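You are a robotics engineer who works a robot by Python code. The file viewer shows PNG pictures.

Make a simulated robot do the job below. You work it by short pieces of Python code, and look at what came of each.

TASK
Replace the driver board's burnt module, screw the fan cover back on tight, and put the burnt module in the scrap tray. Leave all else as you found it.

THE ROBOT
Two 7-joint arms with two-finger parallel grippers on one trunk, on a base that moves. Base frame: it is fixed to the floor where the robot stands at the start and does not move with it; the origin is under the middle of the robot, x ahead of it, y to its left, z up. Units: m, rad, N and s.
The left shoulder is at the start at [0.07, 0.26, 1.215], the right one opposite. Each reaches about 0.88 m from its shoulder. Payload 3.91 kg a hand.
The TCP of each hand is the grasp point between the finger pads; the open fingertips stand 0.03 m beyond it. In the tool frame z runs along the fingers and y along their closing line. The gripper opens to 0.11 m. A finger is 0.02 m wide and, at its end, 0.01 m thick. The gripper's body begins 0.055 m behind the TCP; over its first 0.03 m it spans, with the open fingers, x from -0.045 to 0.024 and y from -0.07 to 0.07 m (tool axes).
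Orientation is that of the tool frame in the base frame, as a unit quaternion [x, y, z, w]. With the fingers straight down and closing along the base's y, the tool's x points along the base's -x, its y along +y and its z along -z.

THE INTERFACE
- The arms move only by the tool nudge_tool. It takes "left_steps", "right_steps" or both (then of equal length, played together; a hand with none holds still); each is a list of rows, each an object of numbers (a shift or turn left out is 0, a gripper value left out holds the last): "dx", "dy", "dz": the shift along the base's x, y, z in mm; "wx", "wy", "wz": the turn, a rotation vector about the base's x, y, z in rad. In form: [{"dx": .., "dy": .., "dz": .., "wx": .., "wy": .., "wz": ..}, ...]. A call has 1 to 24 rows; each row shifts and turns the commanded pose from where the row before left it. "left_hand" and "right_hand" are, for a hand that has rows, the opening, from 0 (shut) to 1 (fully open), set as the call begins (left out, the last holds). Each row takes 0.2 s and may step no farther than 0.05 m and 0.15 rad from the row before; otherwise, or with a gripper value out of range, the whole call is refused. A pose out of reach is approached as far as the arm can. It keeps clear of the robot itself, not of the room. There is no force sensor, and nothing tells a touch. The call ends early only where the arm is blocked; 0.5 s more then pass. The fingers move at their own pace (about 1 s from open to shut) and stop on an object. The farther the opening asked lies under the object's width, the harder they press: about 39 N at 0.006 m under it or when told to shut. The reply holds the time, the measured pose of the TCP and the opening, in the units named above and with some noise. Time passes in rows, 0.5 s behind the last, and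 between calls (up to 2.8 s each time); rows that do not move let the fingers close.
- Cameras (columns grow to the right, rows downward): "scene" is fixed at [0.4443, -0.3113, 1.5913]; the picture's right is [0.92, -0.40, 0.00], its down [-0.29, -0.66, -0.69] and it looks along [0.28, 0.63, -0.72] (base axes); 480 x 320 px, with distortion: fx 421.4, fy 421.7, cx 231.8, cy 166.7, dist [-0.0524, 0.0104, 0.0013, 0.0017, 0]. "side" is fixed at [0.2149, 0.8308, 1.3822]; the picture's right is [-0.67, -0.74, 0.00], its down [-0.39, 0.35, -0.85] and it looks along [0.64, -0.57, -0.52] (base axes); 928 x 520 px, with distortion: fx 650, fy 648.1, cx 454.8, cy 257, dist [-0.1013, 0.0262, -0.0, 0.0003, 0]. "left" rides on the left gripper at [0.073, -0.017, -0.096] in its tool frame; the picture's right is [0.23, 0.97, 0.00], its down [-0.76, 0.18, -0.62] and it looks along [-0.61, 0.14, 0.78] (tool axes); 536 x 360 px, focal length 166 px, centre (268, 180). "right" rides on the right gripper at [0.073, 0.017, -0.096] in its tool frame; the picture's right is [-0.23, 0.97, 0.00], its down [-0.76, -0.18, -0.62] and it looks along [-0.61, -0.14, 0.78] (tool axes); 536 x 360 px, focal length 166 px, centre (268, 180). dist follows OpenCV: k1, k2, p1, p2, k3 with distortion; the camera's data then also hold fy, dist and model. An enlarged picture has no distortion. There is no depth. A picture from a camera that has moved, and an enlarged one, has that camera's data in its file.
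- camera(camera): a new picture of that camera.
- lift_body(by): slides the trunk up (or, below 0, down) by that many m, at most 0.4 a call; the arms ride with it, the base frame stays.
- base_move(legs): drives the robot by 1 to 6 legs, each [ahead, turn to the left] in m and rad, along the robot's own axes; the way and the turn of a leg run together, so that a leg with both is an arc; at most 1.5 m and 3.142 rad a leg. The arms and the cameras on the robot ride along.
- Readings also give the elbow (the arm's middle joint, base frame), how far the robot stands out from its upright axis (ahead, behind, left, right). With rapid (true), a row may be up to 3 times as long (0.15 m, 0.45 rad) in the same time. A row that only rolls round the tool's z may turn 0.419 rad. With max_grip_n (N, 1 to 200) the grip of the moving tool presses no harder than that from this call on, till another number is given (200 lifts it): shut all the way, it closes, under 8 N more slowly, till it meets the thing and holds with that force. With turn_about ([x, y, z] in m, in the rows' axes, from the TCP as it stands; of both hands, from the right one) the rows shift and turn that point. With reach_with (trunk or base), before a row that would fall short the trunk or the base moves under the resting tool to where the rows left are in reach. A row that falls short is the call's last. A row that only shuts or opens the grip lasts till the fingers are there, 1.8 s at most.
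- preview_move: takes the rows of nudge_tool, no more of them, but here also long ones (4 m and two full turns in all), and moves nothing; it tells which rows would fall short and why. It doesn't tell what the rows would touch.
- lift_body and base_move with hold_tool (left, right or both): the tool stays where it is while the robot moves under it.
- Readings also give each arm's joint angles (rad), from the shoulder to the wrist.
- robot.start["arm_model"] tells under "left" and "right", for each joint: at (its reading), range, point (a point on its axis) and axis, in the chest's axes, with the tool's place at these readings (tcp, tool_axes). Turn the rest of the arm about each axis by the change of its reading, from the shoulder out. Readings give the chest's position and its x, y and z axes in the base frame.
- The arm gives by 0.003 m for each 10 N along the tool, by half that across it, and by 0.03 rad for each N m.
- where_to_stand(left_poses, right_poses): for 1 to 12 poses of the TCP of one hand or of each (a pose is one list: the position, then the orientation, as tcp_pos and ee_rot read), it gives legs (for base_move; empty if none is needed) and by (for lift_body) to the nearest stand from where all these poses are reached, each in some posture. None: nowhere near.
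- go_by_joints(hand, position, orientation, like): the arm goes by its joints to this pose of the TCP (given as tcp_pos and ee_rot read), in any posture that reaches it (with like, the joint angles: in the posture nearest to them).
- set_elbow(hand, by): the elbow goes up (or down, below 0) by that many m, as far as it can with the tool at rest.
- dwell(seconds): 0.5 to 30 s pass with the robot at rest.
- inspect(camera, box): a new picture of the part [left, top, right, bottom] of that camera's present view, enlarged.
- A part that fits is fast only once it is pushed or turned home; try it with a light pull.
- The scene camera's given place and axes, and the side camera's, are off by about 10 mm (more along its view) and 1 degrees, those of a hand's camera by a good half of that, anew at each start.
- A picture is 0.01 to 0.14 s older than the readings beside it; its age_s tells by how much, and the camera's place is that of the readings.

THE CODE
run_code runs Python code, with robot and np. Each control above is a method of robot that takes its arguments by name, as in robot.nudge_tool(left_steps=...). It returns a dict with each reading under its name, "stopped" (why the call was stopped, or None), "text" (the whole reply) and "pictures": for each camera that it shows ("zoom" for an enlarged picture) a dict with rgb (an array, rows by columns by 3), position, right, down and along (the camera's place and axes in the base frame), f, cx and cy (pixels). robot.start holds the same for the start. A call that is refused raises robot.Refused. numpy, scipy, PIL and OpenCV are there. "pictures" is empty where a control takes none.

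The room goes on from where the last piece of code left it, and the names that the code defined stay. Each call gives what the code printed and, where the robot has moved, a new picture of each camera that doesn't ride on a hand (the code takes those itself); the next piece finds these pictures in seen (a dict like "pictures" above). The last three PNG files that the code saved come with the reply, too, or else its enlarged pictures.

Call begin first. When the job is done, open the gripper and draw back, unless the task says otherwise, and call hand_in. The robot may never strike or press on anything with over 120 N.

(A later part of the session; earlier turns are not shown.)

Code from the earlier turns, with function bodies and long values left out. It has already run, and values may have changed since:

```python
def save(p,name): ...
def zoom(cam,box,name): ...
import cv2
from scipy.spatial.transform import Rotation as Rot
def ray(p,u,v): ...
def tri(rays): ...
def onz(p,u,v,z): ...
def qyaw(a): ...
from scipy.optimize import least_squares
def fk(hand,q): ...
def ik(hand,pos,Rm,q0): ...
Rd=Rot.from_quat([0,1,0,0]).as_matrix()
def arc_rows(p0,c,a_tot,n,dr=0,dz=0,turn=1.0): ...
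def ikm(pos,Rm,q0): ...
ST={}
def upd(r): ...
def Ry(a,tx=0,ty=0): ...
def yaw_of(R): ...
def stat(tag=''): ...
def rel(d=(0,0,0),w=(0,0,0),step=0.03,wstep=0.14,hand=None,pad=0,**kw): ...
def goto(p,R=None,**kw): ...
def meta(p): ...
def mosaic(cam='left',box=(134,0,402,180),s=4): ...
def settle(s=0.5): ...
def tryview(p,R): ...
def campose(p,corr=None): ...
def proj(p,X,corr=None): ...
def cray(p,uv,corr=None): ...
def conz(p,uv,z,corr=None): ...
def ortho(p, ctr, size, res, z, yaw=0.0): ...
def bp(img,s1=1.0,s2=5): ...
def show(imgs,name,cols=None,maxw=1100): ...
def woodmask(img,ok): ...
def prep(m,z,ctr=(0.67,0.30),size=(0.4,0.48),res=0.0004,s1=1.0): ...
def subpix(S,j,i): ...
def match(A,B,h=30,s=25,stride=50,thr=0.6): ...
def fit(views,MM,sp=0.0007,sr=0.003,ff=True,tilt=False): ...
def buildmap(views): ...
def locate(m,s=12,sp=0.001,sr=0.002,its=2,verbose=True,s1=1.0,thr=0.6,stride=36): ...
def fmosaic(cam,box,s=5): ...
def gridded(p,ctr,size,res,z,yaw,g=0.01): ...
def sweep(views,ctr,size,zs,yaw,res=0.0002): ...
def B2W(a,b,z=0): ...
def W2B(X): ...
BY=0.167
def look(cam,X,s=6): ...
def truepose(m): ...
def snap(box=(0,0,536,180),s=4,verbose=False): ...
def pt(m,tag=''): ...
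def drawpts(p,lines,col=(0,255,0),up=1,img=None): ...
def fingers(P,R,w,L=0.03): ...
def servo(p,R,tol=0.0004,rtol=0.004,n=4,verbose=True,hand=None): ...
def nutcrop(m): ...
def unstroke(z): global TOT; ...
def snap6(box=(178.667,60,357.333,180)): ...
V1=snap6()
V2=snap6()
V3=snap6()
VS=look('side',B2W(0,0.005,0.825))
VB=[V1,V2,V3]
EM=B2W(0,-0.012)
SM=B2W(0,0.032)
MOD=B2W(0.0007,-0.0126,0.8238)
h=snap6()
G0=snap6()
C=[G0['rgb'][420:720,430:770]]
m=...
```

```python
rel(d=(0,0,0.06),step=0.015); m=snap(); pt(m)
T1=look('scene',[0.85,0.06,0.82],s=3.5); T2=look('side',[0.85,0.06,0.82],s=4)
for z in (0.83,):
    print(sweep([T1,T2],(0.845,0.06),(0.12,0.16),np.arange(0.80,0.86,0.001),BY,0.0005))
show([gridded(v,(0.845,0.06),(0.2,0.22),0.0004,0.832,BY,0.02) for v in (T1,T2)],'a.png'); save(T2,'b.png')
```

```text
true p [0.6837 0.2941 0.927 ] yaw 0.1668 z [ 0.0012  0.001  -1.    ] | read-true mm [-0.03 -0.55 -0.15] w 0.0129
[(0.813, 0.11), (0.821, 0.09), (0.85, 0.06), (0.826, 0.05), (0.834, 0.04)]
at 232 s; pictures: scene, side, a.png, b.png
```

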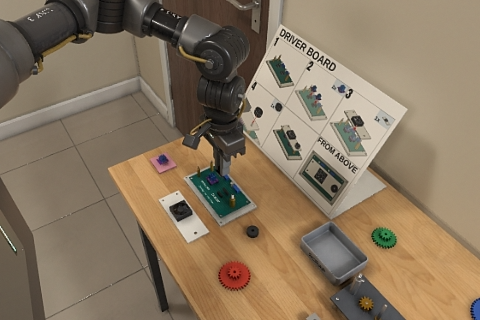

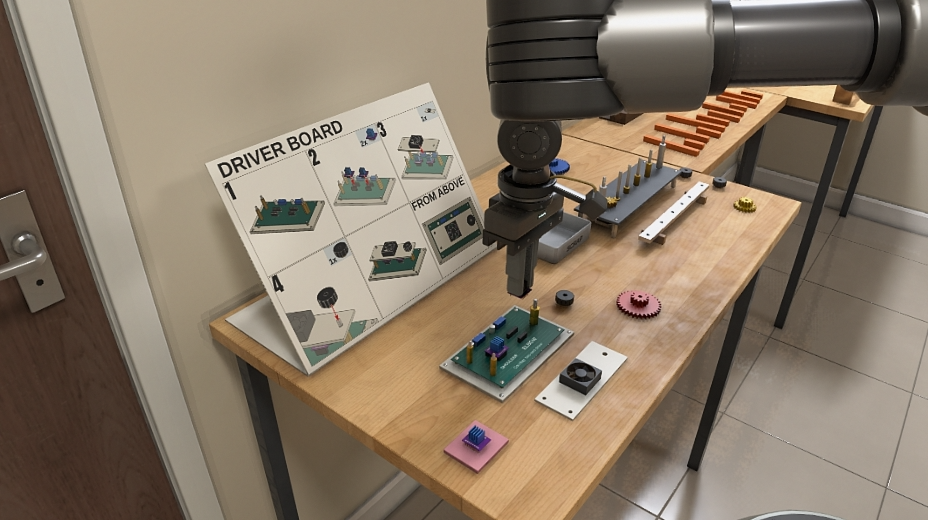

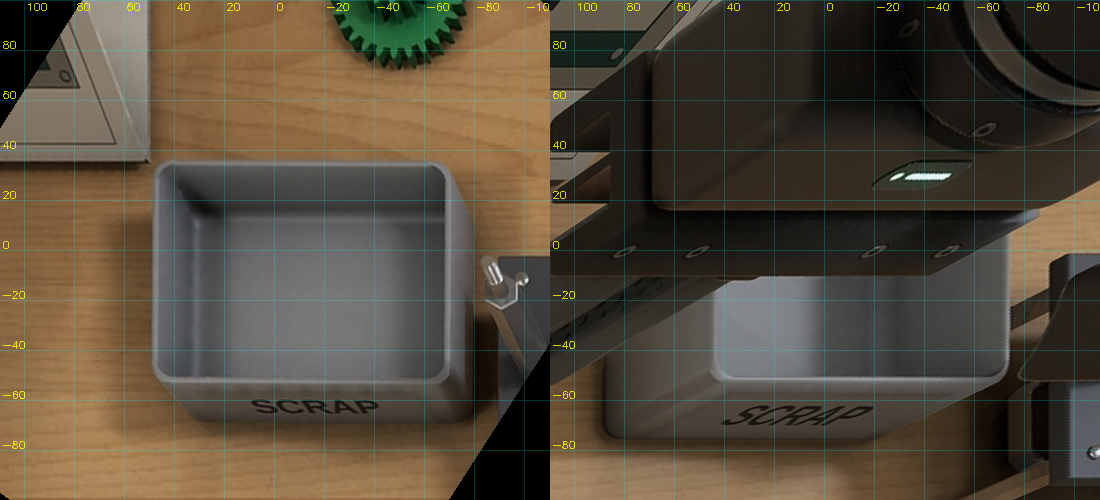

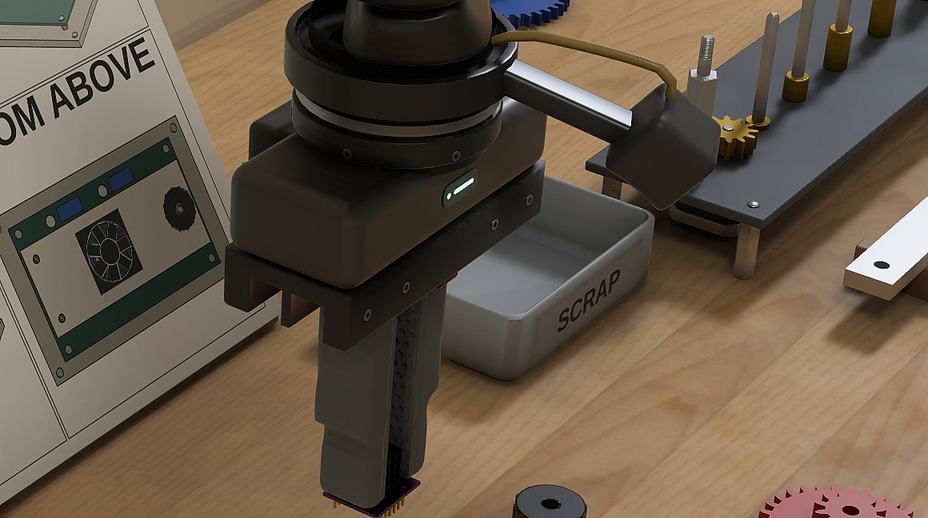

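```python
TP=np.array([0.826,0.052])
d=(np.array([TP[0],TP[1],0.927])-ST['p'])*1e3
print(robot.preview_move(left_steps=[dict(dx=float(d[0]),dy=float(d[1])),dict(dz=-85.)])['text'])
goto([TP[0],TP[1],0.927],step=0.02); goto([TP[0],TP[1],0.895],step=0.012); stat()
m=snap(verbose=True); pt(m)
show([m['rgb']],'a.png'); save(look('side',[0.84,0.05,0.85],s=4),'b.png')
```

```text
every row is in reach
 p [0.8262 0.052  0.8949] yaw 0.1661 z [ 0.002   0.0002 -1.    ] w 0.0129 q [ 1.433  0.03  -1.922  0.763 -1.222  0.154  2.513] stop None
located left 110 med 0.010 own [-0.65  0.59  0.89 -0.46 -0.22 -0.32]
 true p [0.8264 0.0528 0.8944] yaw 0.1665 z [ 0.0003  0.0009 -1.    ] | read-true mm [-0.2  -0.85  0.47] w 0.0129
at 237 s; pictures: scene, side, a.png, b.png
```

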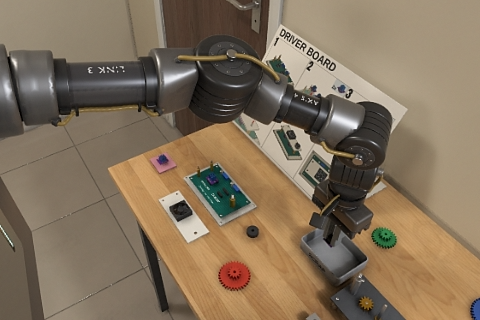

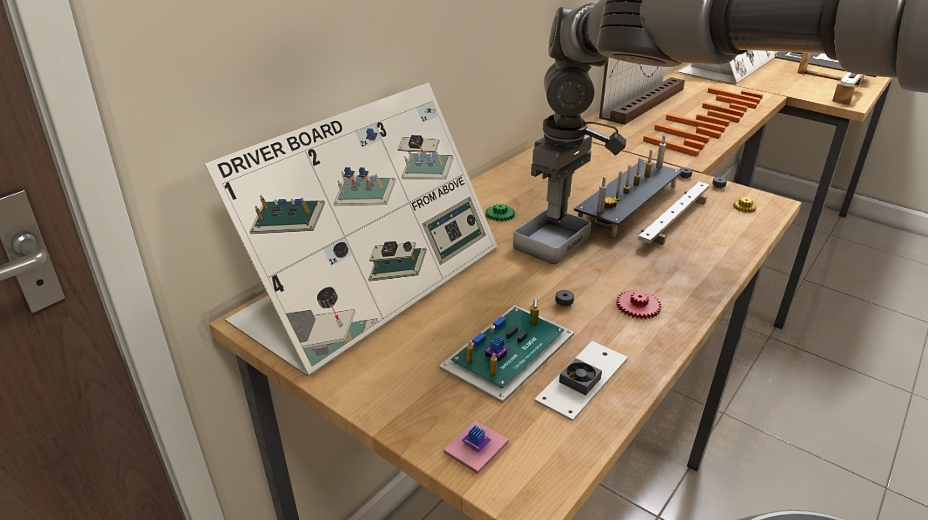

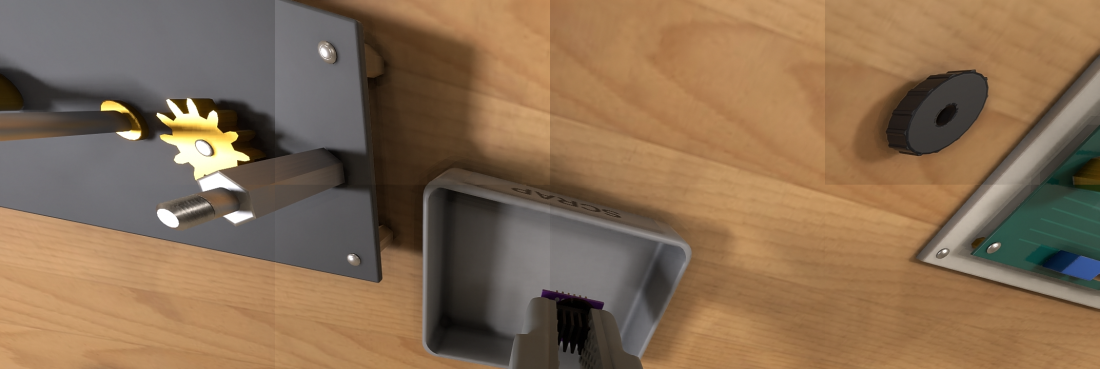

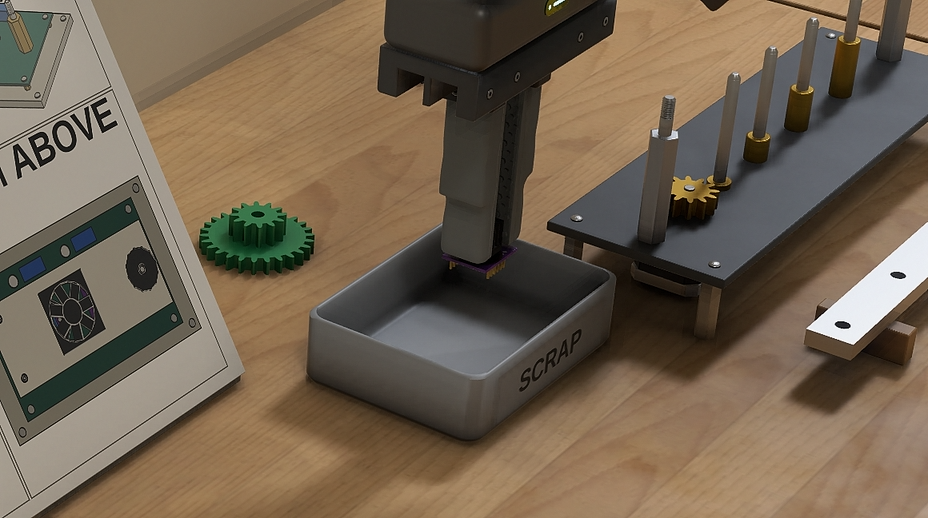

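```python
b=look('side',[0.84,0.05,0.85],s=4); k=2144/1100
X,e=tri([cray(b,(669,98)),cray(m,(168*k,217*k))]); print('post top',X,e,'in tool',m['RT'].T@(X-m['P']))
X2,e=tri([cray(b,(478,378)),cray(m,(688*k,250*k))]); print('rim corner',X2,e)
if abs((m['RT'].T@(X-m['P']))[1])>0.088:
    goto([TP[0]+0.004,TP[1]+0.002,0.853],step=0.01); m=snap(); pt(m)
    for k in range(10):
        z=m['P'][2]; rel(d=(0,0,-0.0015),pad=1); m=snap(); print(m['P'],'dz %.2f'%((m['P'][2]-z)*1e3))
        if m['P'][2]<0.848 and z-m['P'][2]<0.0003: break
save(look('scene',[0.84,0.05,0.83],s=4),'a.png'); save(look('side',[0.84,0.05,0.85],s=4),'b.png')
```

```text
post top [ 0.8141 -0.0532  0.9054] [np.float64(0.00022519715546145887), np.float64(0.0002251971554613439)] in tool [ 0.0297 -0.1026 -0.0111]
rim corner [0.7869 0.0961 0.8335] [np.float64(4.349360515043003e-05), np.float64(4.349360515057665e-05)]
 true p [0.83   0.0551 0.8522] yaw 0.1663 z [ 0.0004  0.0006 -1.    ] | read-true mm [-0.76 -0.08  0.48] w 0.0129
[0.83   0.0547 0.851 ] dz -1.21
[0.8306 0.0552 0.8498] dz -1.17
[0.831  0.055  0.8481] dz -1.76
[0.8308 0.0549 0.8465] dz -1.53
[0.8308 0.0546 0.8452] dz -1.37
[0.8311 0.0545 0.8447] dz -0.46
[0.8311 0.0544 0.8447] dz -0.02
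at 242 s; pictures: scene, side, a.png, b.png
```

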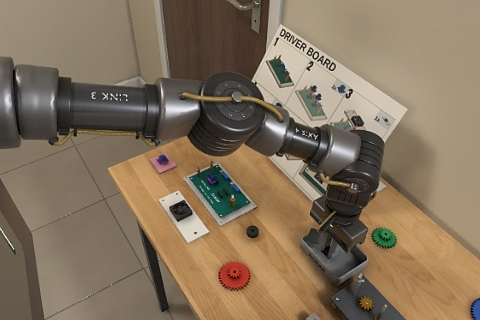

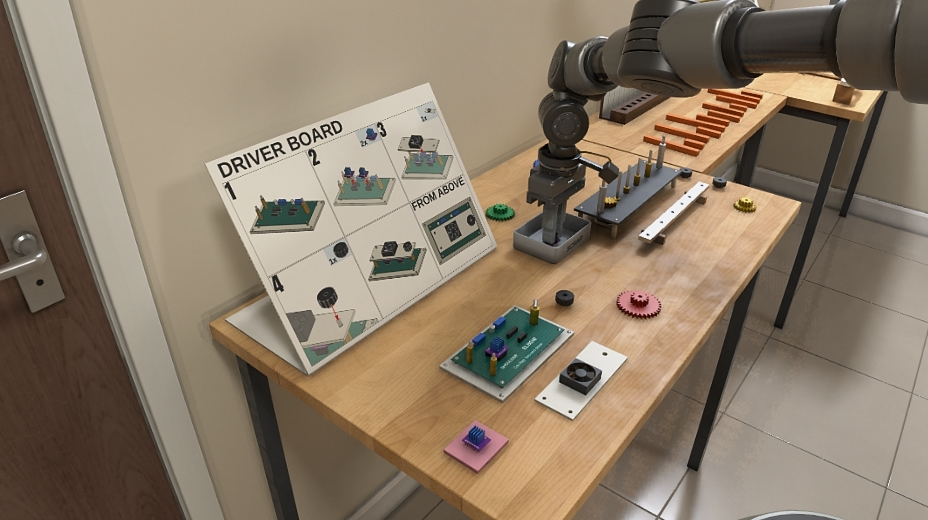

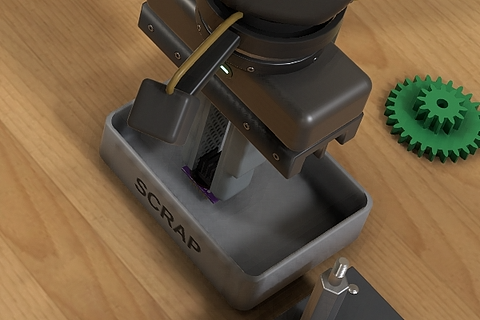

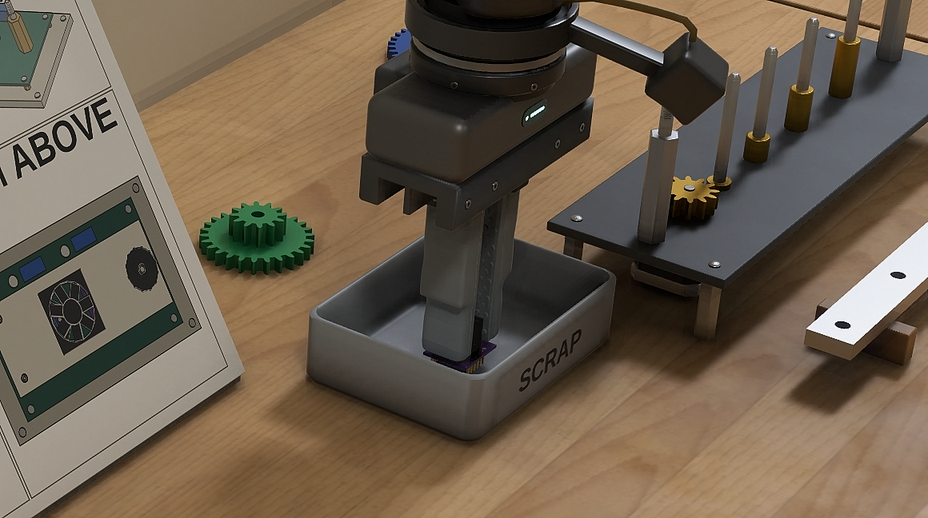

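```python
rel(hand=0.28,pad=4); rel(d=(0,0,0.09),step=0.015)
save(look('scene',[0.84,0.05,0.83],s=4),'a.png')
p=B2W(0.055,-0.012); goto([p[0],p[1],0.935],step=0.03); goto([p[0],p[1],0.895],Ry(BY),hand=0.5); settle()
E1=snap6((178.667,0,357.333,120)); pt(E1)
ES=look('side',MOD); save(ES,'b.png')
show([gridded(v,MOD,(0.036,0.036),0.00007,0.8222,BY,0.005) for v in (E1,ES)],'c.png')
```

```text
true p [0.7378 0.2997 0.8945] yaw 0.1673 z [-0.0011  0.0021 -1.    ] | read-true mm [-0.34  0.47 -0.66] w 0.0547
at 249 s; pictures: scene, side, a.png, b.png, c.png
```

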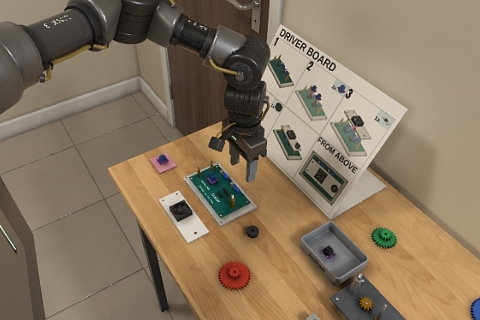

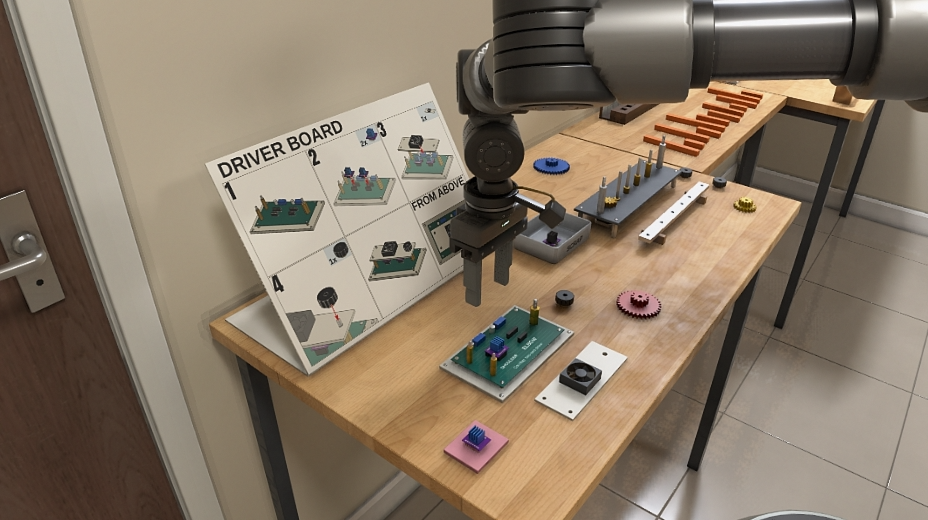

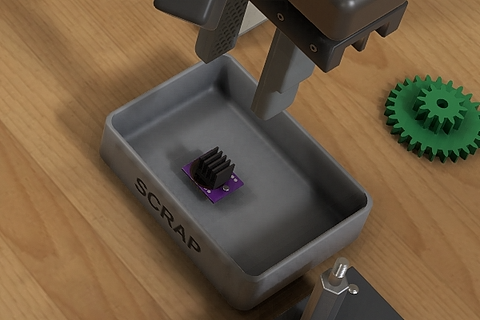

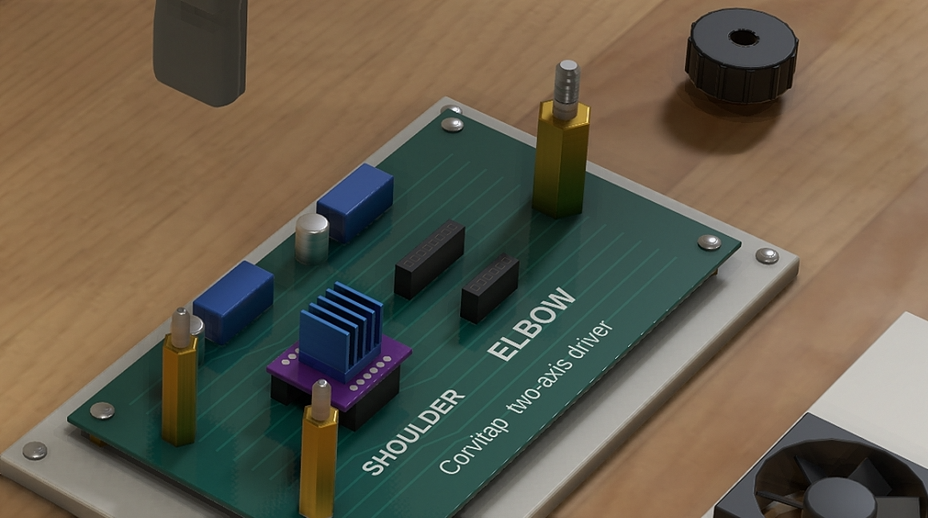

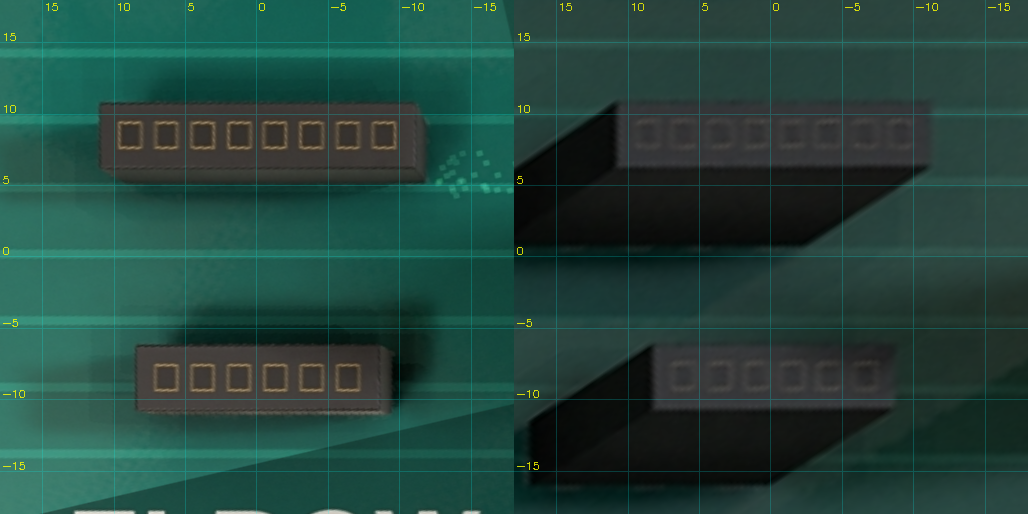

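```python
goto([0.66,0.40,0.92],step=0.03); goto([0.615,0.462,0.90],Ry(BY),step=0.02,hand=0.6); settle(); stat()
W1=snap6(); pt(W1)
rel(w=(0,0,-4.712),wstep=0.3); stat(); goto([0.585,0.49,0.90],Ry(BY+np.pi/2),step=0.02); settle(); stat()
W2=snap6(); pt(W2)
WS=look('side',[0.586,0.46,0.81]); WC=look('scene',[0.586,0.46,0.81])
print(sweep([W1,W2],(0.586,0.461),(0.03,0.03),np.arange(0.80,0.84,0.0002),BY,0.00015))
show([W1['rgb'],W2['rgb']],'a.png',1)
```

```text
p [0.6143 0.4613 0.8984] yaw 0.1661 z [-0.0002  0.002  -1.    ] w 0.0657 q [ 1.552  1.201 -2.023  1.646 -1.103 -0.042  2.166] stop None
 true p [0.6157 0.4605 0.8988] yaw 0.1667 z [-0.001  0.002 -1.   ] | read-true mm [-1.4   0.82 -0.36] w 0.0657
 p [0.6144 0.4615 0.9007] yaw 1.7393 z [ 0.0046 -0.0039 -1.    ] w 0.0657 q [ 1.663  1.192 -2.166  1.667 -1.054 -0.012 -2.52 ] stop None
 p [0.5867 0.4903 0.8997] yaw 1.7393 z [-0.0043  0.0011 -1.    ] w 0.0657 q [ 1.649  1.271 -2.182  1.658 -1.04  -0.021 -2.606] stop None
 true p [0.587  0.4892 0.8993] yaw 1.7413 z [-0.0044 -0.0001 -1.    ] | read-true mm [-0.34  1.11  0.42] w 0.0657
[(0.8076, 0.32), (0.8158, 0.32), (0.8196, 0.31), (0.814, 0.28), (0.8104, 0.27)]
at 258 s; pictures: scene, side, a.png
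```

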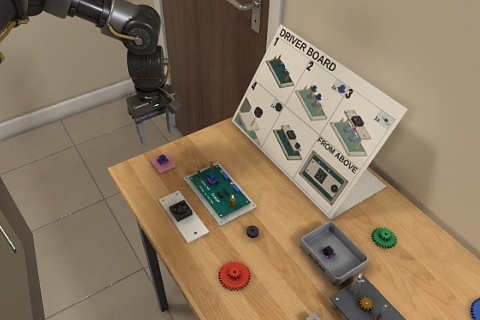

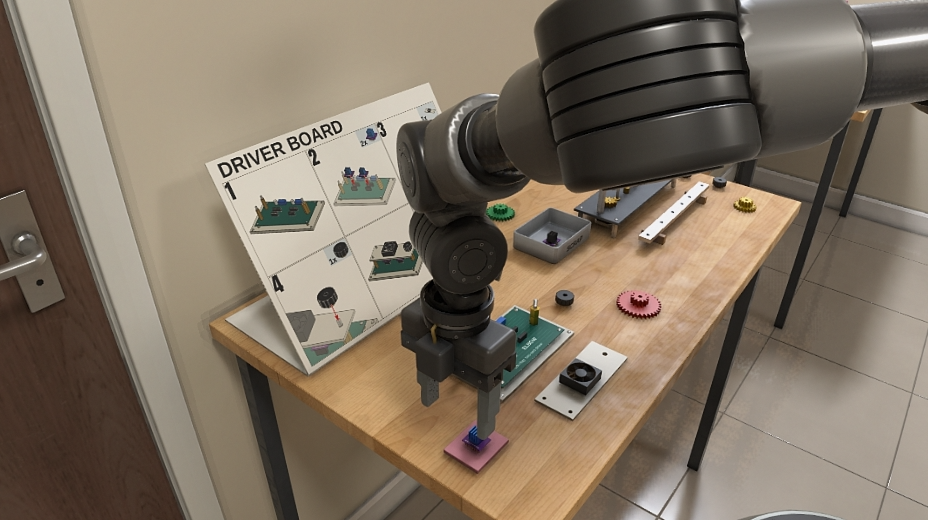

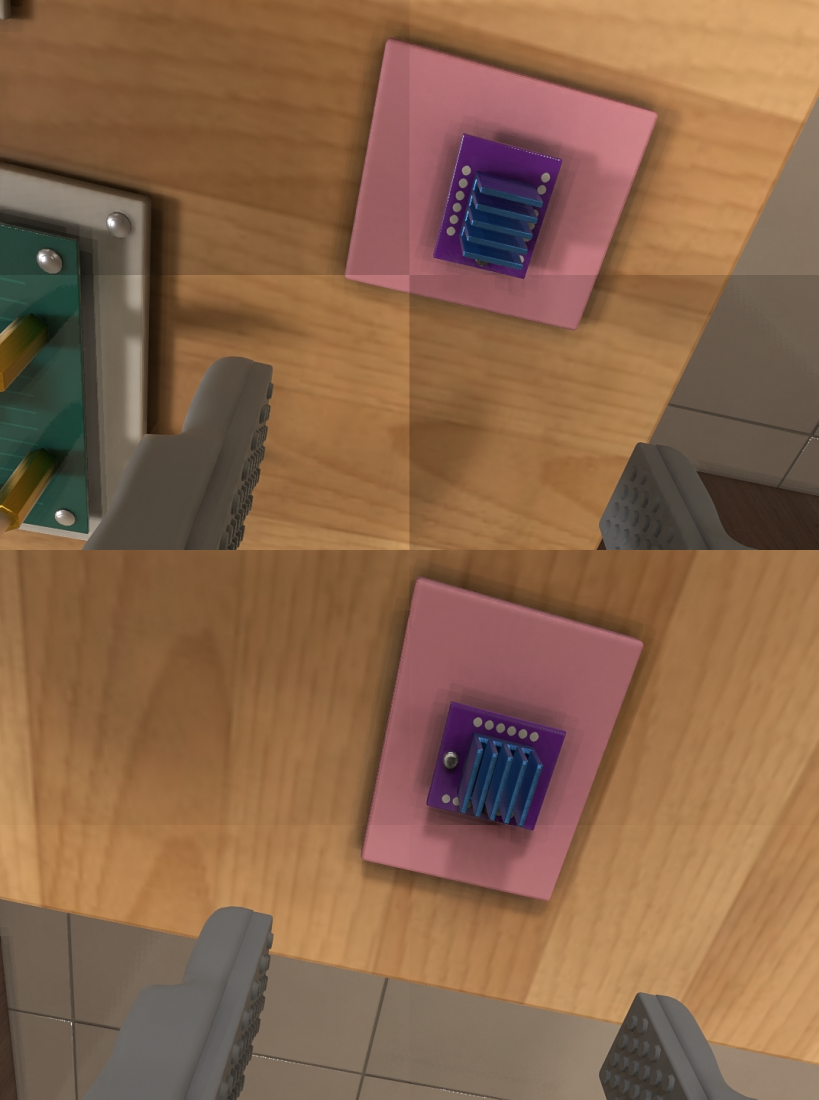

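```python
SP=np.array([0.586,0.461]); SY=BY+np.pi/2
show([gridded(v,SP,(0.036,0.036),0.0001,z,SY,0.005) for z in (0.8158,0.8304) for v in (W1,W2,WS)],'a.png',3)
def dots(v,ctr,z,yaw,half=0.018,res=0.00008):
    img,X,ok=ortho(v,ctr,(2*half,2*half),res,z,yaw); f=img.astype(np.float32)
    g=f[...,1]; hsv=cv2.cvtColor(img,cv2.COLOR_RGB2HSV)
    mk=((hsv[...,1]<75)&(g>np.percentile(g,15)+30)).astype(np.uint8)
    n,lab,st,cen=cv2.connectedComponentsWithStats(mk); out=[]
    for i in range(1,n):
        A=st[i,4]*res**2; w,h=st[i,2]*res,st[i,3]*res
        if 1.7e-6<A<3.6e-6 and 0.0014<w<0.0023 and 0.0014<h<0.0023: out.append(X[lab==i].mean(0))
    return np.array(out)
def toF(X,ctr,yaw): c,s=np.cos(yaw),np.sin(yaw); d=X[:,:2]-np.array(ctr)[:2]; return np.c_[c*d[:,0]+s*d[:,1],-s*d[:,0]+c*d[:,1]]*1e3
for v in (W1,W2,WS): 
    D=dots(v,SP,0.8158,SY); print(np.round(toF(D,SP,SY),2).tolist() if len(D) else None)
```

```text
[[8.24, 9.57], [8.25, 7.1], [-8.54, 7.1], [-8.53, 4.58], [-8.54, 2.04], [-8.54, -0.43], [-8.54, -2.95], [-8.54, -5.48]]
[[8.05, -8.7], [8.13, -6.4], [-8.74, 6.36], [-8.73, -6.24], [-8.73, 3.82], [-8.73, 1.3], [-8.74, -1.17], [-8.75, -3.71]]
[[10.07, 10.3], [10.09, -4.98], [10.08, -7.41], [10.1, 7.82]]
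at 258 s; pictures: a.png
```

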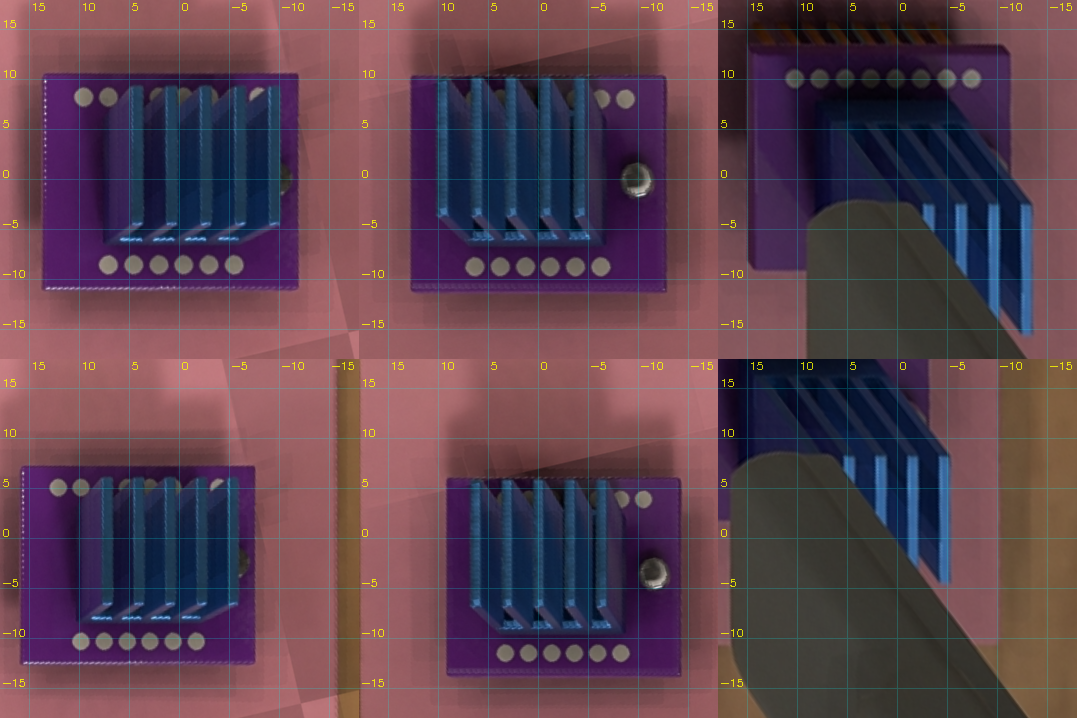

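```python
DOT=np.array([[0.0085,(i-3.5)*0.00254,0] for i in range(8)]+[[-0.0085,(i-2.5)*0.00254,0] for i in range(6)])
def Rz(a): return Rot.from_rotvec([0,0,a]).as_matrix()
def fitmod(views,c0,yaw0,tilt=False,its=2):
    x=np.r_[c0,yaw0,0,0]
    pose=lambda x:(x[:3],Rot.from_rotvec([x[4],x[5],0]).as_matrix()@Rz(x[3]))
    for it in range(its):
        obs=[]
        for v in views:
            D=dots(v,x[:2],x[2],x[3]); 
            if len(D)==0: continue
            c,R=pose(x); Mw=DOT@R.T+c
            dd=np.linalg.norm(D[:,None,:2]-Mw[None,:,:2],axis=-1); j=dd.argmin(1); k=dd.min(1)<0.0012
            if k.any(): obs.append((v,proj(v,D[k]),j[k]))
        def res(x):
            c,R=pose(x); Mw=DOT@R.T+c
            return np.r_[np.concatenate([((proj(v,Mw[j])-uv)/v['f']*np.linalg.norm(campose(v)[0]-c)*1e3).ravel() for v,uv,j in obs]),x[4:]*(1 if tilt else 1e3)]
        so=least_squares(res,x,loss='soft_l1',f_scale=0.05,x_scale=1e-3); x=so.x
    print('fit',np.round(x,5),'n',[len(o[2]) for o in obs],'rms mm %.3f'%np.sqrt(np.mean(so.fun**2)))
    return x
SPX=fitmod([W1,W2,WS,WC],[0.586,0.461,0.8141],SY,tilt=True)
MODX=fitmod([V1,V2,V3],MOD,BY,tilt=True)
SHX=fitmod([V1,V3,VS],B2W(0.0007,0.0353,0.8238),BY,tilt=True)
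```

```text
fit [ 0.5856  0.4611  0.8138  1.7362  0.0005 -0.001 ] n [8, 8, 4, 7] rms mm 0.040
fit [0.6848 0.2927 0.8242 0.1658 0.0024 0.003 ] n [3, 4, 6] rms mm 0.089
fit [0.6768 0.3399 0.8241 0.1666 0.0003 0.0009] n [8, 10, 8] rms mm 0.028
at 258 s; pictures: none, as the robot has not moved
```

```python
SY=SPX[3]
goto([SPX[0],SPX[1],0.872],Ry(SY),step=0.015,hand=0.24)
m=servo([SPX[0],SPX[1],0.868],Ry(SY),tol=0.0007,rtol=0.008,n=2); pt(m)
m=servo([SPX[0],SPX[1],0.8472],Ry(SY),tol=0.0005,rtol=0.004,n=6); pt(m)
h=snap6(); show([h['rgb'][250:720,250:850]],'a.png'); save(look('side',SPX[:3]),'b.png')
```

```text
err mm [-0.25  1.73 -3.94] mrad [ 3.3  2.7 -4.6]
  err mm [ 0.   -0.41  0.21] mrad [-0.3 -6.2  3.6]
 true p [0.5856 0.4615 0.8678] yaw 1.7326 z [-0.0062  0.0003 -1.    ] | read-true mm [0.01 1.09 0.01] w 0.0267
  err mm [  0.    -0.42 -20.59] mrad [-0.1 -6.2  3.6]
  err mm [ 0.62  0.82 -0.46] mrad [3.3 2.  3.8]
  err mm [-0.97 -0.37 -0.03] mrad [-5.   5.2 -4.9]
  err mm [ 0.22 -0.4   0.31] mrad [3.5 1.6 4.1]
  err mm [-0.41 -0.28 -0.49] mrad [ 0.  -6.6 -5. ]
  err mm [0.09 0.69 0.87] mrad [-4.7  4.8  4.3]
  err mm [ 0.63 -0.09  0.08] mrad [ 3.9  1.  -5.3]
 true p [0.585  0.4612 0.8471] yaw 1.7415 z [ 0.0011 -0.0039 -1.    ] | read-true mm [-0.07  1.12 -0.42] w 0.0267
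at 264 s; pictures: scene, side, a.png, b.png
```

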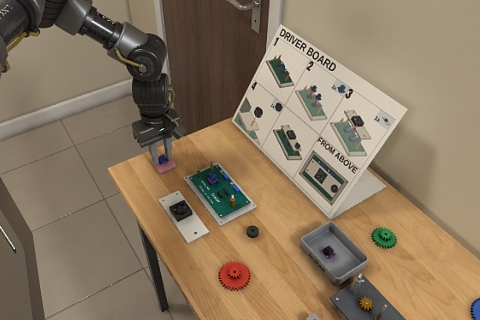

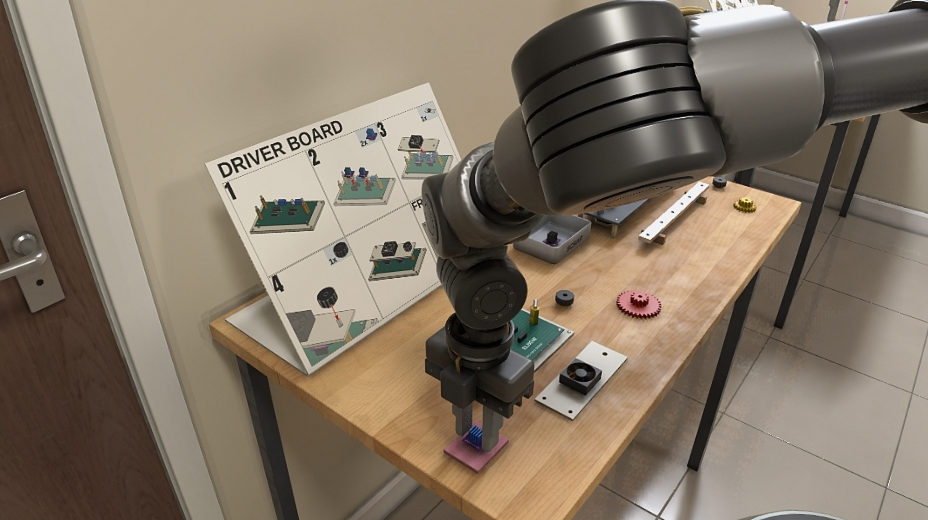

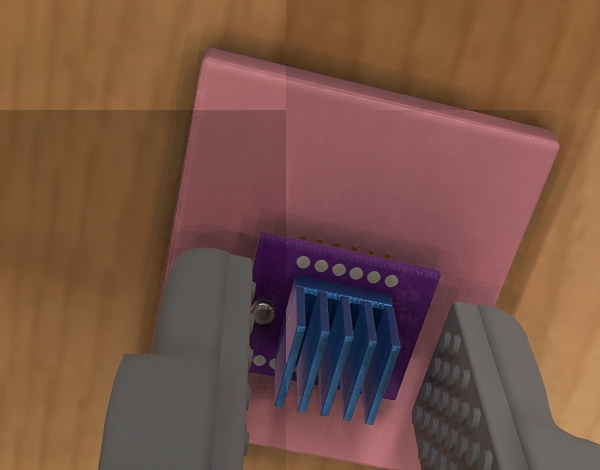

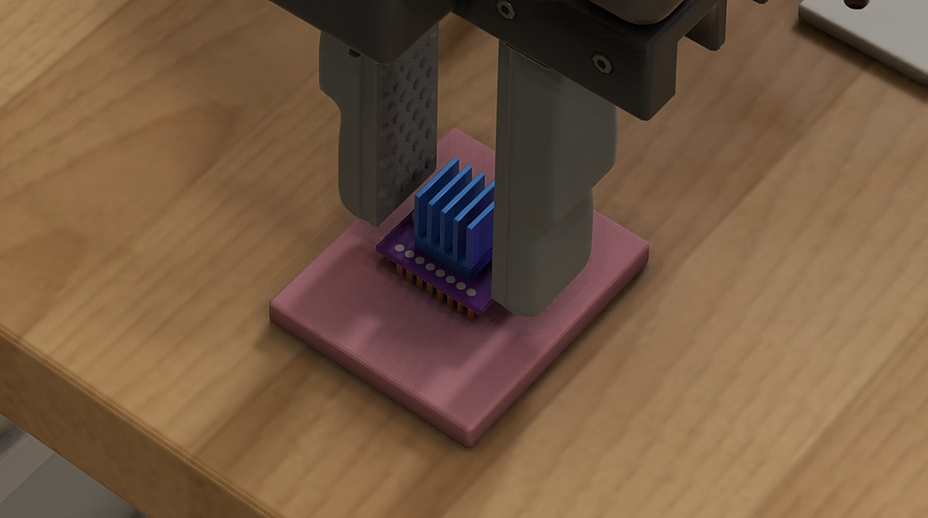

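```python
rel(hand=0.0,pad=6,max_grip_n=40); G1=snap6(); pt(G1,'grip')
rel(d=(0,0,0.012),step=0.003,pad=1); G2=snap6(); pt(G2,'lift')
a=look('side',SPX[:3]); b=look('scene',SPX[:3])
HX=fitmod([G2,a,b],np.r_[G2['P'][:2]+SPX[:2]-G1['P'][:2],SPX[2]+G2['P'][2]-G1['P'][2]],yaw_of(G2['RT']),tilt=True)
def inhand(x,m):
    R=Rot.from_rotvec([x[4],x[5],0]).as_matrix()@Rz(x[3]); return m['RT'].T@(x[:3]-m['P']),m['RT'].T@R
HP,HR=inhand(HX,G2); print(HP,Rot.from_matrix(Rd@HR).as_rotvec())
p0,r0=inhand(MODX,G0); print('old',p0,Rot.from_matrix(Rd@r0).as_rotvec())
show([g['rgb'][420:720,430:770] for g in (G0,G1,G2)],'a.png'); save(a,'b.png')
```

```text
grip true p [0.5852 0.4612 0.8469] yaw 1.7413 z [ 0.0008 -0.0039 -1.    ] | read-true mm [-0.08  1.13 -0.32] w 0.0125
lift true p [0.5855 0.4623 0.8592] yaw 1.7415 z [ 0.0012 -0.0038 -1.    ] | read-true mm [ 0.15  1.18 -0.81] w 0.0125
fit [0.5854 0.4623 0.826  1.7408 0.0005 0.0035] n [6, 4] rms mm 0.187
[-0.0001  0.0001  0.0332] [ 0.0039 -0.0051 -0.0007]
old [-0.0001 -0.      0.0328] [ 0.0029  0.0054 -0.001 ]
at 268 s; pictures: scene, side, a.png, b.png
```

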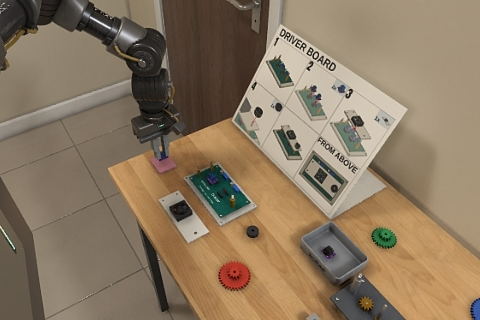

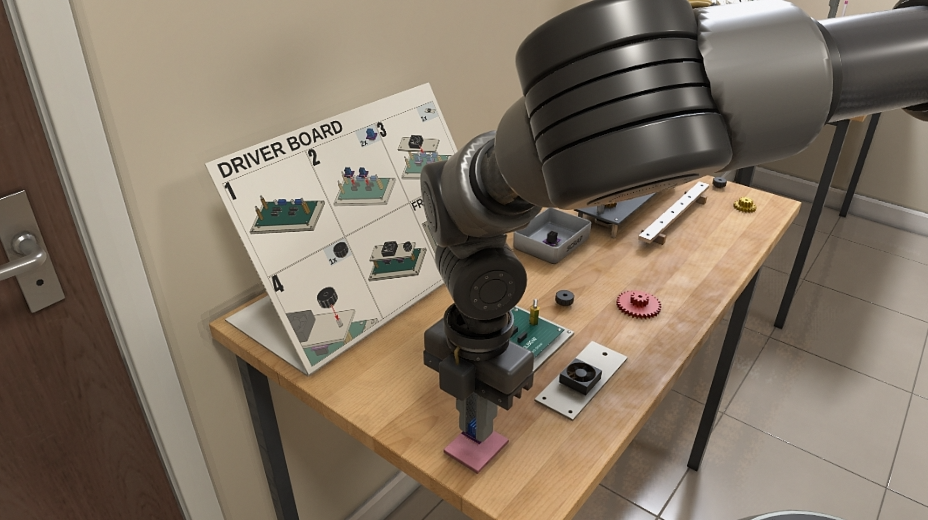

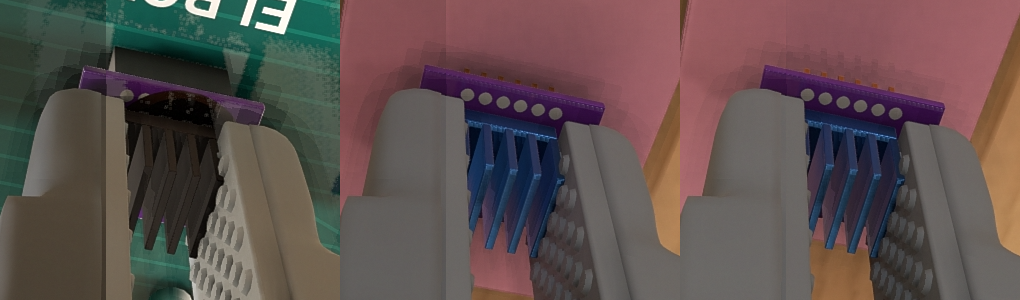

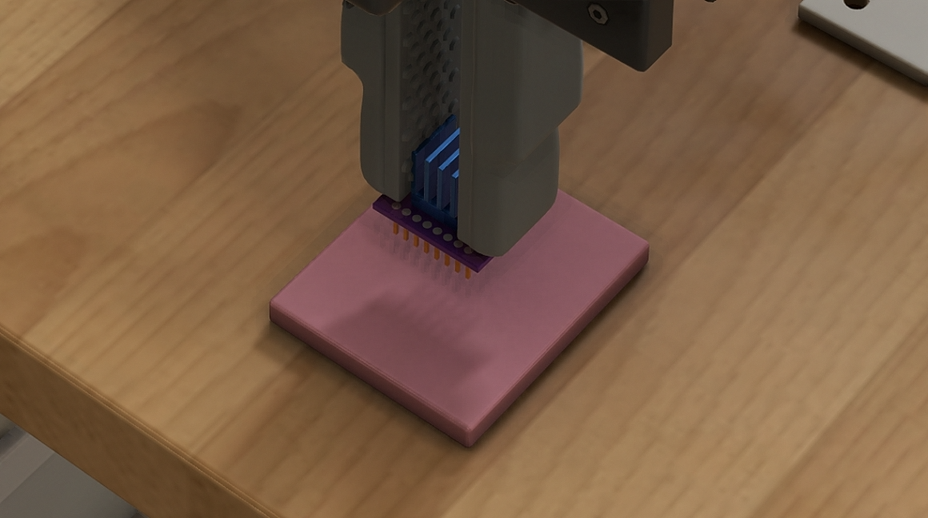

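```python
rel(d=(0,0,0.06),step=0.015); goto([0.64,0.38,0.92],step=0.025); rel(w=(0,0,4.712),wstep=0.25); stat()
goto([MOD[0],MOD[1],0.92],Ry(BY),step=0.025); goto([MOD[0],MOD[1],0.876],Ry(BY),step=0.012); stat()
TIP=HP+np.array([0,0,0.0079])
def servo2(tip,target,R,tol=0.0002,ztol=0.0008,rtol=0.008,n=8,g=0.6,verbose=True):
    for i in range(n+1):
        m=snap(); d=np.array(target)-(m['P']+m['RT']@tip); w=Rot.from_matrix(R@m['RT'].T).as_rotvec()
        if verbose: print('  err mm',np.round(d*1e3,2),'mrad',np.round(w*1e3,1))
        if (np.linalg.norm(d[:2])<tol and abs(d[2])<ztol and np.linalg.norm(w)<rtol) or i==n: break
        gg=1.0 if np.linalg.norm(d)>0.002 else g
        ww=np.where(np.abs(w)>0.006,w*0.6,0)
        dd=d*gg
        if abs(d[2])<ztol*0.7: dd[2]=0
        rel(dd-np.cross(ww,m['RT']@tip),ww,pad=2,step=0.004)
    return m
RI=Rz(0.1665)@HR.T
m=servo2(TIP,[MOD[0],MOD[1],0.8222+0.002],RI); pt(m)
h=snap6(); a=look('side',MOD); b=look('scene',MOD)
print(fitmod([h,a,b],m['P']+m['RT']@HP,0.1665), m['P']+m['RT']@HP)
show([cv2.resize(h['rgb'][400:620,450:770],None,fx=3,fy=3,interpolation=cv2.INTER_CUBIC)],'a.png'); show([cv2.resize(a['rgb'][170:350,340:600],None,fx=4,fy=4,interpolation=cv2.INTER_CUBIC)],'b.png')
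```

```text
p [0.6407 0.3787 0.9213] yaw 0.1683 z [-0.0002  0.002  -1.    ] w 0.0125 q [ 1.363  1.087 -1.665  1.751 -1.314 -0.147  2.381] stop None
 p [0.6856 0.2921 0.8761] yaw 0.1661 z [ 0.  0. -1.] w 0.0125 q [ 1.347  0.826 -1.775  1.62  -1.213 -0.169  2.51 ] stop None
  err mm [  0.24  -0.19 -11.03] mrad [-7.6  2.6  0.3]
  err mm [-2.23 -0.68  0.79] mrad [4.2 7.1 0.1]
  err mm [ 0.76  0.18 -0.28] mrad [ 0.1 -1.2 -0.4]
  err mm [ 0.59  0.25 -0.24] mrad [ 0.5 -0.8 -0.1]
  err mm [-0.06  0.45  0.64] mrad [ 0.3 -1.1  0.1]
  err mm [-0.46 -0.65 -0.59] mrad [ 0.5 -0.6 -0.1]
  err mm [-0.24  0.38 -0.41] mrad [ 0.4 -0.7 -0.3]
  err mm [-0.23  0.4  -0.36] mrad [ 0.5 -0.9 -0.1]
  err mm [ 0.61 -0.01 -0.21] mrad [ 0.6 -0.8 -0.2]
 true p [0.6843 0.2928 0.8655] yaw 0.1674 z [-0.0051 -0.0053 -1.    ] | read-true mm [ 0.19  0.27 -0.31] w 0.0125
Traceback (most recent call last):
  File "code51", line 19, in <module>
    print(fitmod([h,a,b],m['P']+m['RT']@HP,0.1665), m['P']+m['RT']@HP)
          ~~~~~~^^^^^^^^^^^^^^^^^^^^^^^^^^^^^^^^^^
  File "code48", line 18, in fitmod
    so=least_squares(res,x,loss='soft_l1',f_scale=0.05,x_scale=1e-3); x=so.x
  File "code48", line 17, in res
    return np.r_[np.concatenate([((proj(v,Mw[j])-uv)/v['f']*np.linalg.norm(campose(v)[0]-c)*1e3).ravel() for v,uv,j in obs]),x[4:]*(1 if tilt else 1e3)]
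                 ~~~~~~~~~~~~~~^^^^^^^^^^^^^^^^^^^^^^^^^^^^^^^^^^^^^^^^^^^^^^^^^^^^^^^^^^^^^^^^^^^^^^^^^^^^^^^^^^^^^^^^^^^^^
ValueError: need at least one array to concatenate
at 283 s; pictures: scene, side, 1885_zoom.png, 1886_zoom.png, 1887_zoom.png
```

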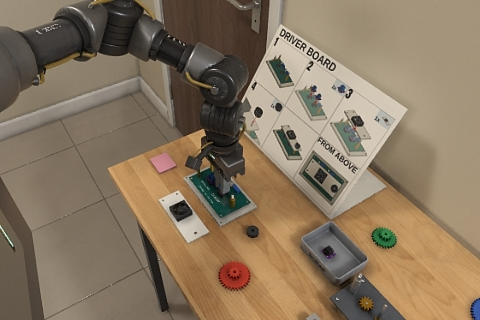

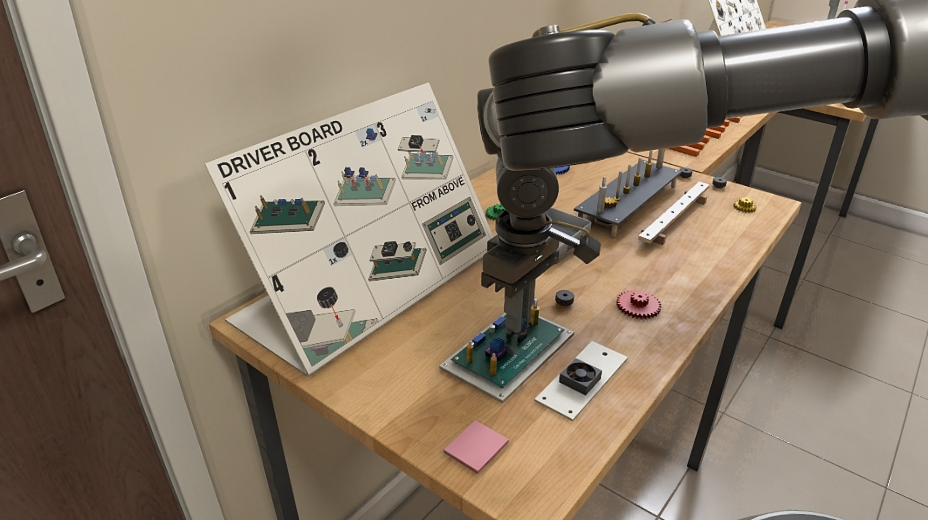

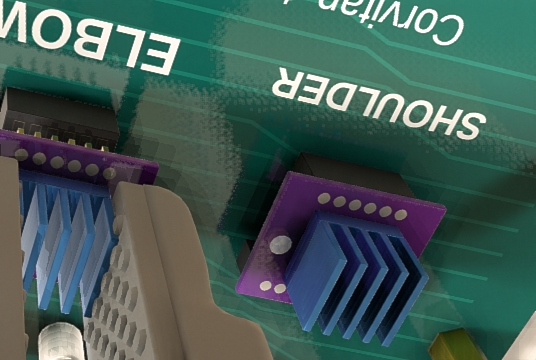

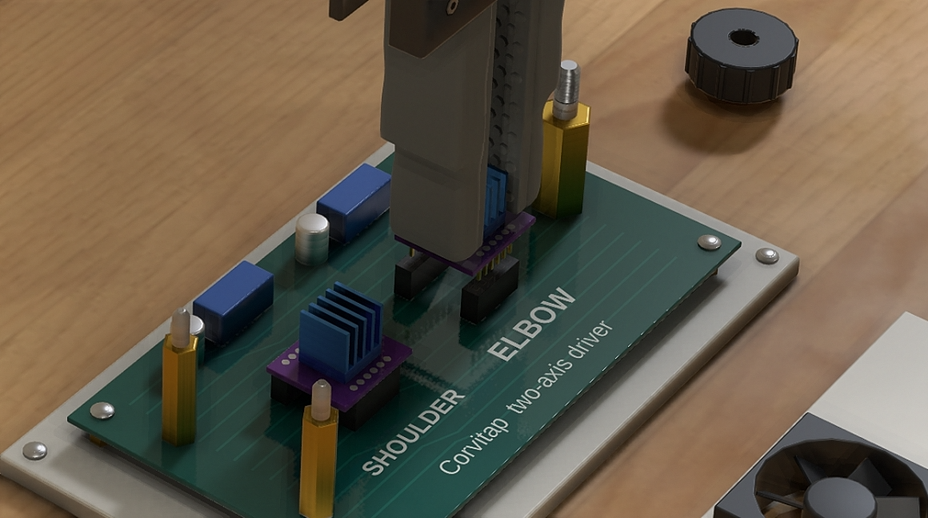

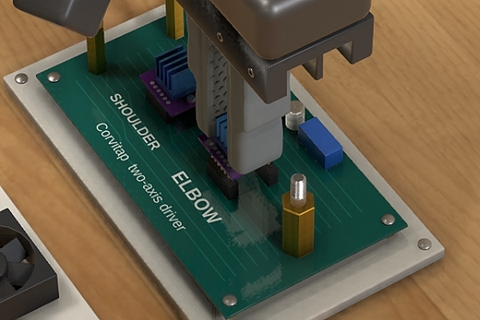

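```python
def modlines(c,R,L=0.0079):
    out=[np.array([[-.011,-.013,-.0003],[-.011,.013,-.0003],[.011,.013,-.0003],[.011,-.013,-.0003],[-.011,-.013,-.0003]])]
    for d in DOT[8:]: out.append(np.array([d+[0,0,-L+0.0008],d+[0,0,-L]])); out.append(np.array([d+[0.0009*np.cos(t),0.0009*np.sin(t),0] for t in np.linspace(0,6.283,13)]))
    return [l@R.T+c for l in out]
def holes():
    return [np.array([d+np.array(e)*0.0009 for e in ([1,1,0],[1,-1,0],[-1,-1,0],[-1,1,0],[1,1,0])])@Rz(0.1665).T+[MOD[0],MOD[1],0.8222] for d in DOT[8:]]
def crop(p,X,hw,hh,up):
    u,v=proj(p,np.array(X)); x0,y0=int(max(0,u-hw)),int(max(0,v-hh)); q=dict(p); q['rgb']=p['rgb'][y0:y0+2*hh,x0:x0+2*hw]; q['cx']=p['cx']-x0; q['cy']=p['cy']-y0; return q
def gam(img,g=0.7): return (255*(img/255.)**g).astype(np.uint8)
def check(h,a):
    c,R=h['P']+h['RT']@HP,h['RT']@HR; L=modlines(c,R); X=c+R@[-0.0085,0,-0.004]
    q=crop(h,X,110,45,5); q['rgb']=gam(q['rgb']); s=crop(a,X,55,50,5); s['rgb']=gam(s['rgb'])
    show([drawpts(q,[],up=5),drawpts(q,holes(),(255,0,0),5,drawpts(q,L,up=5))],'a.png',1)
    show([drawpts(s,[],up=5),drawpts(s,holes(),(255,0,0),5,drawpts(s,L,up=5))],'b.png',2)
check(h,a)
```

```text
at 283 s; pictures: a.png, b.png
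```

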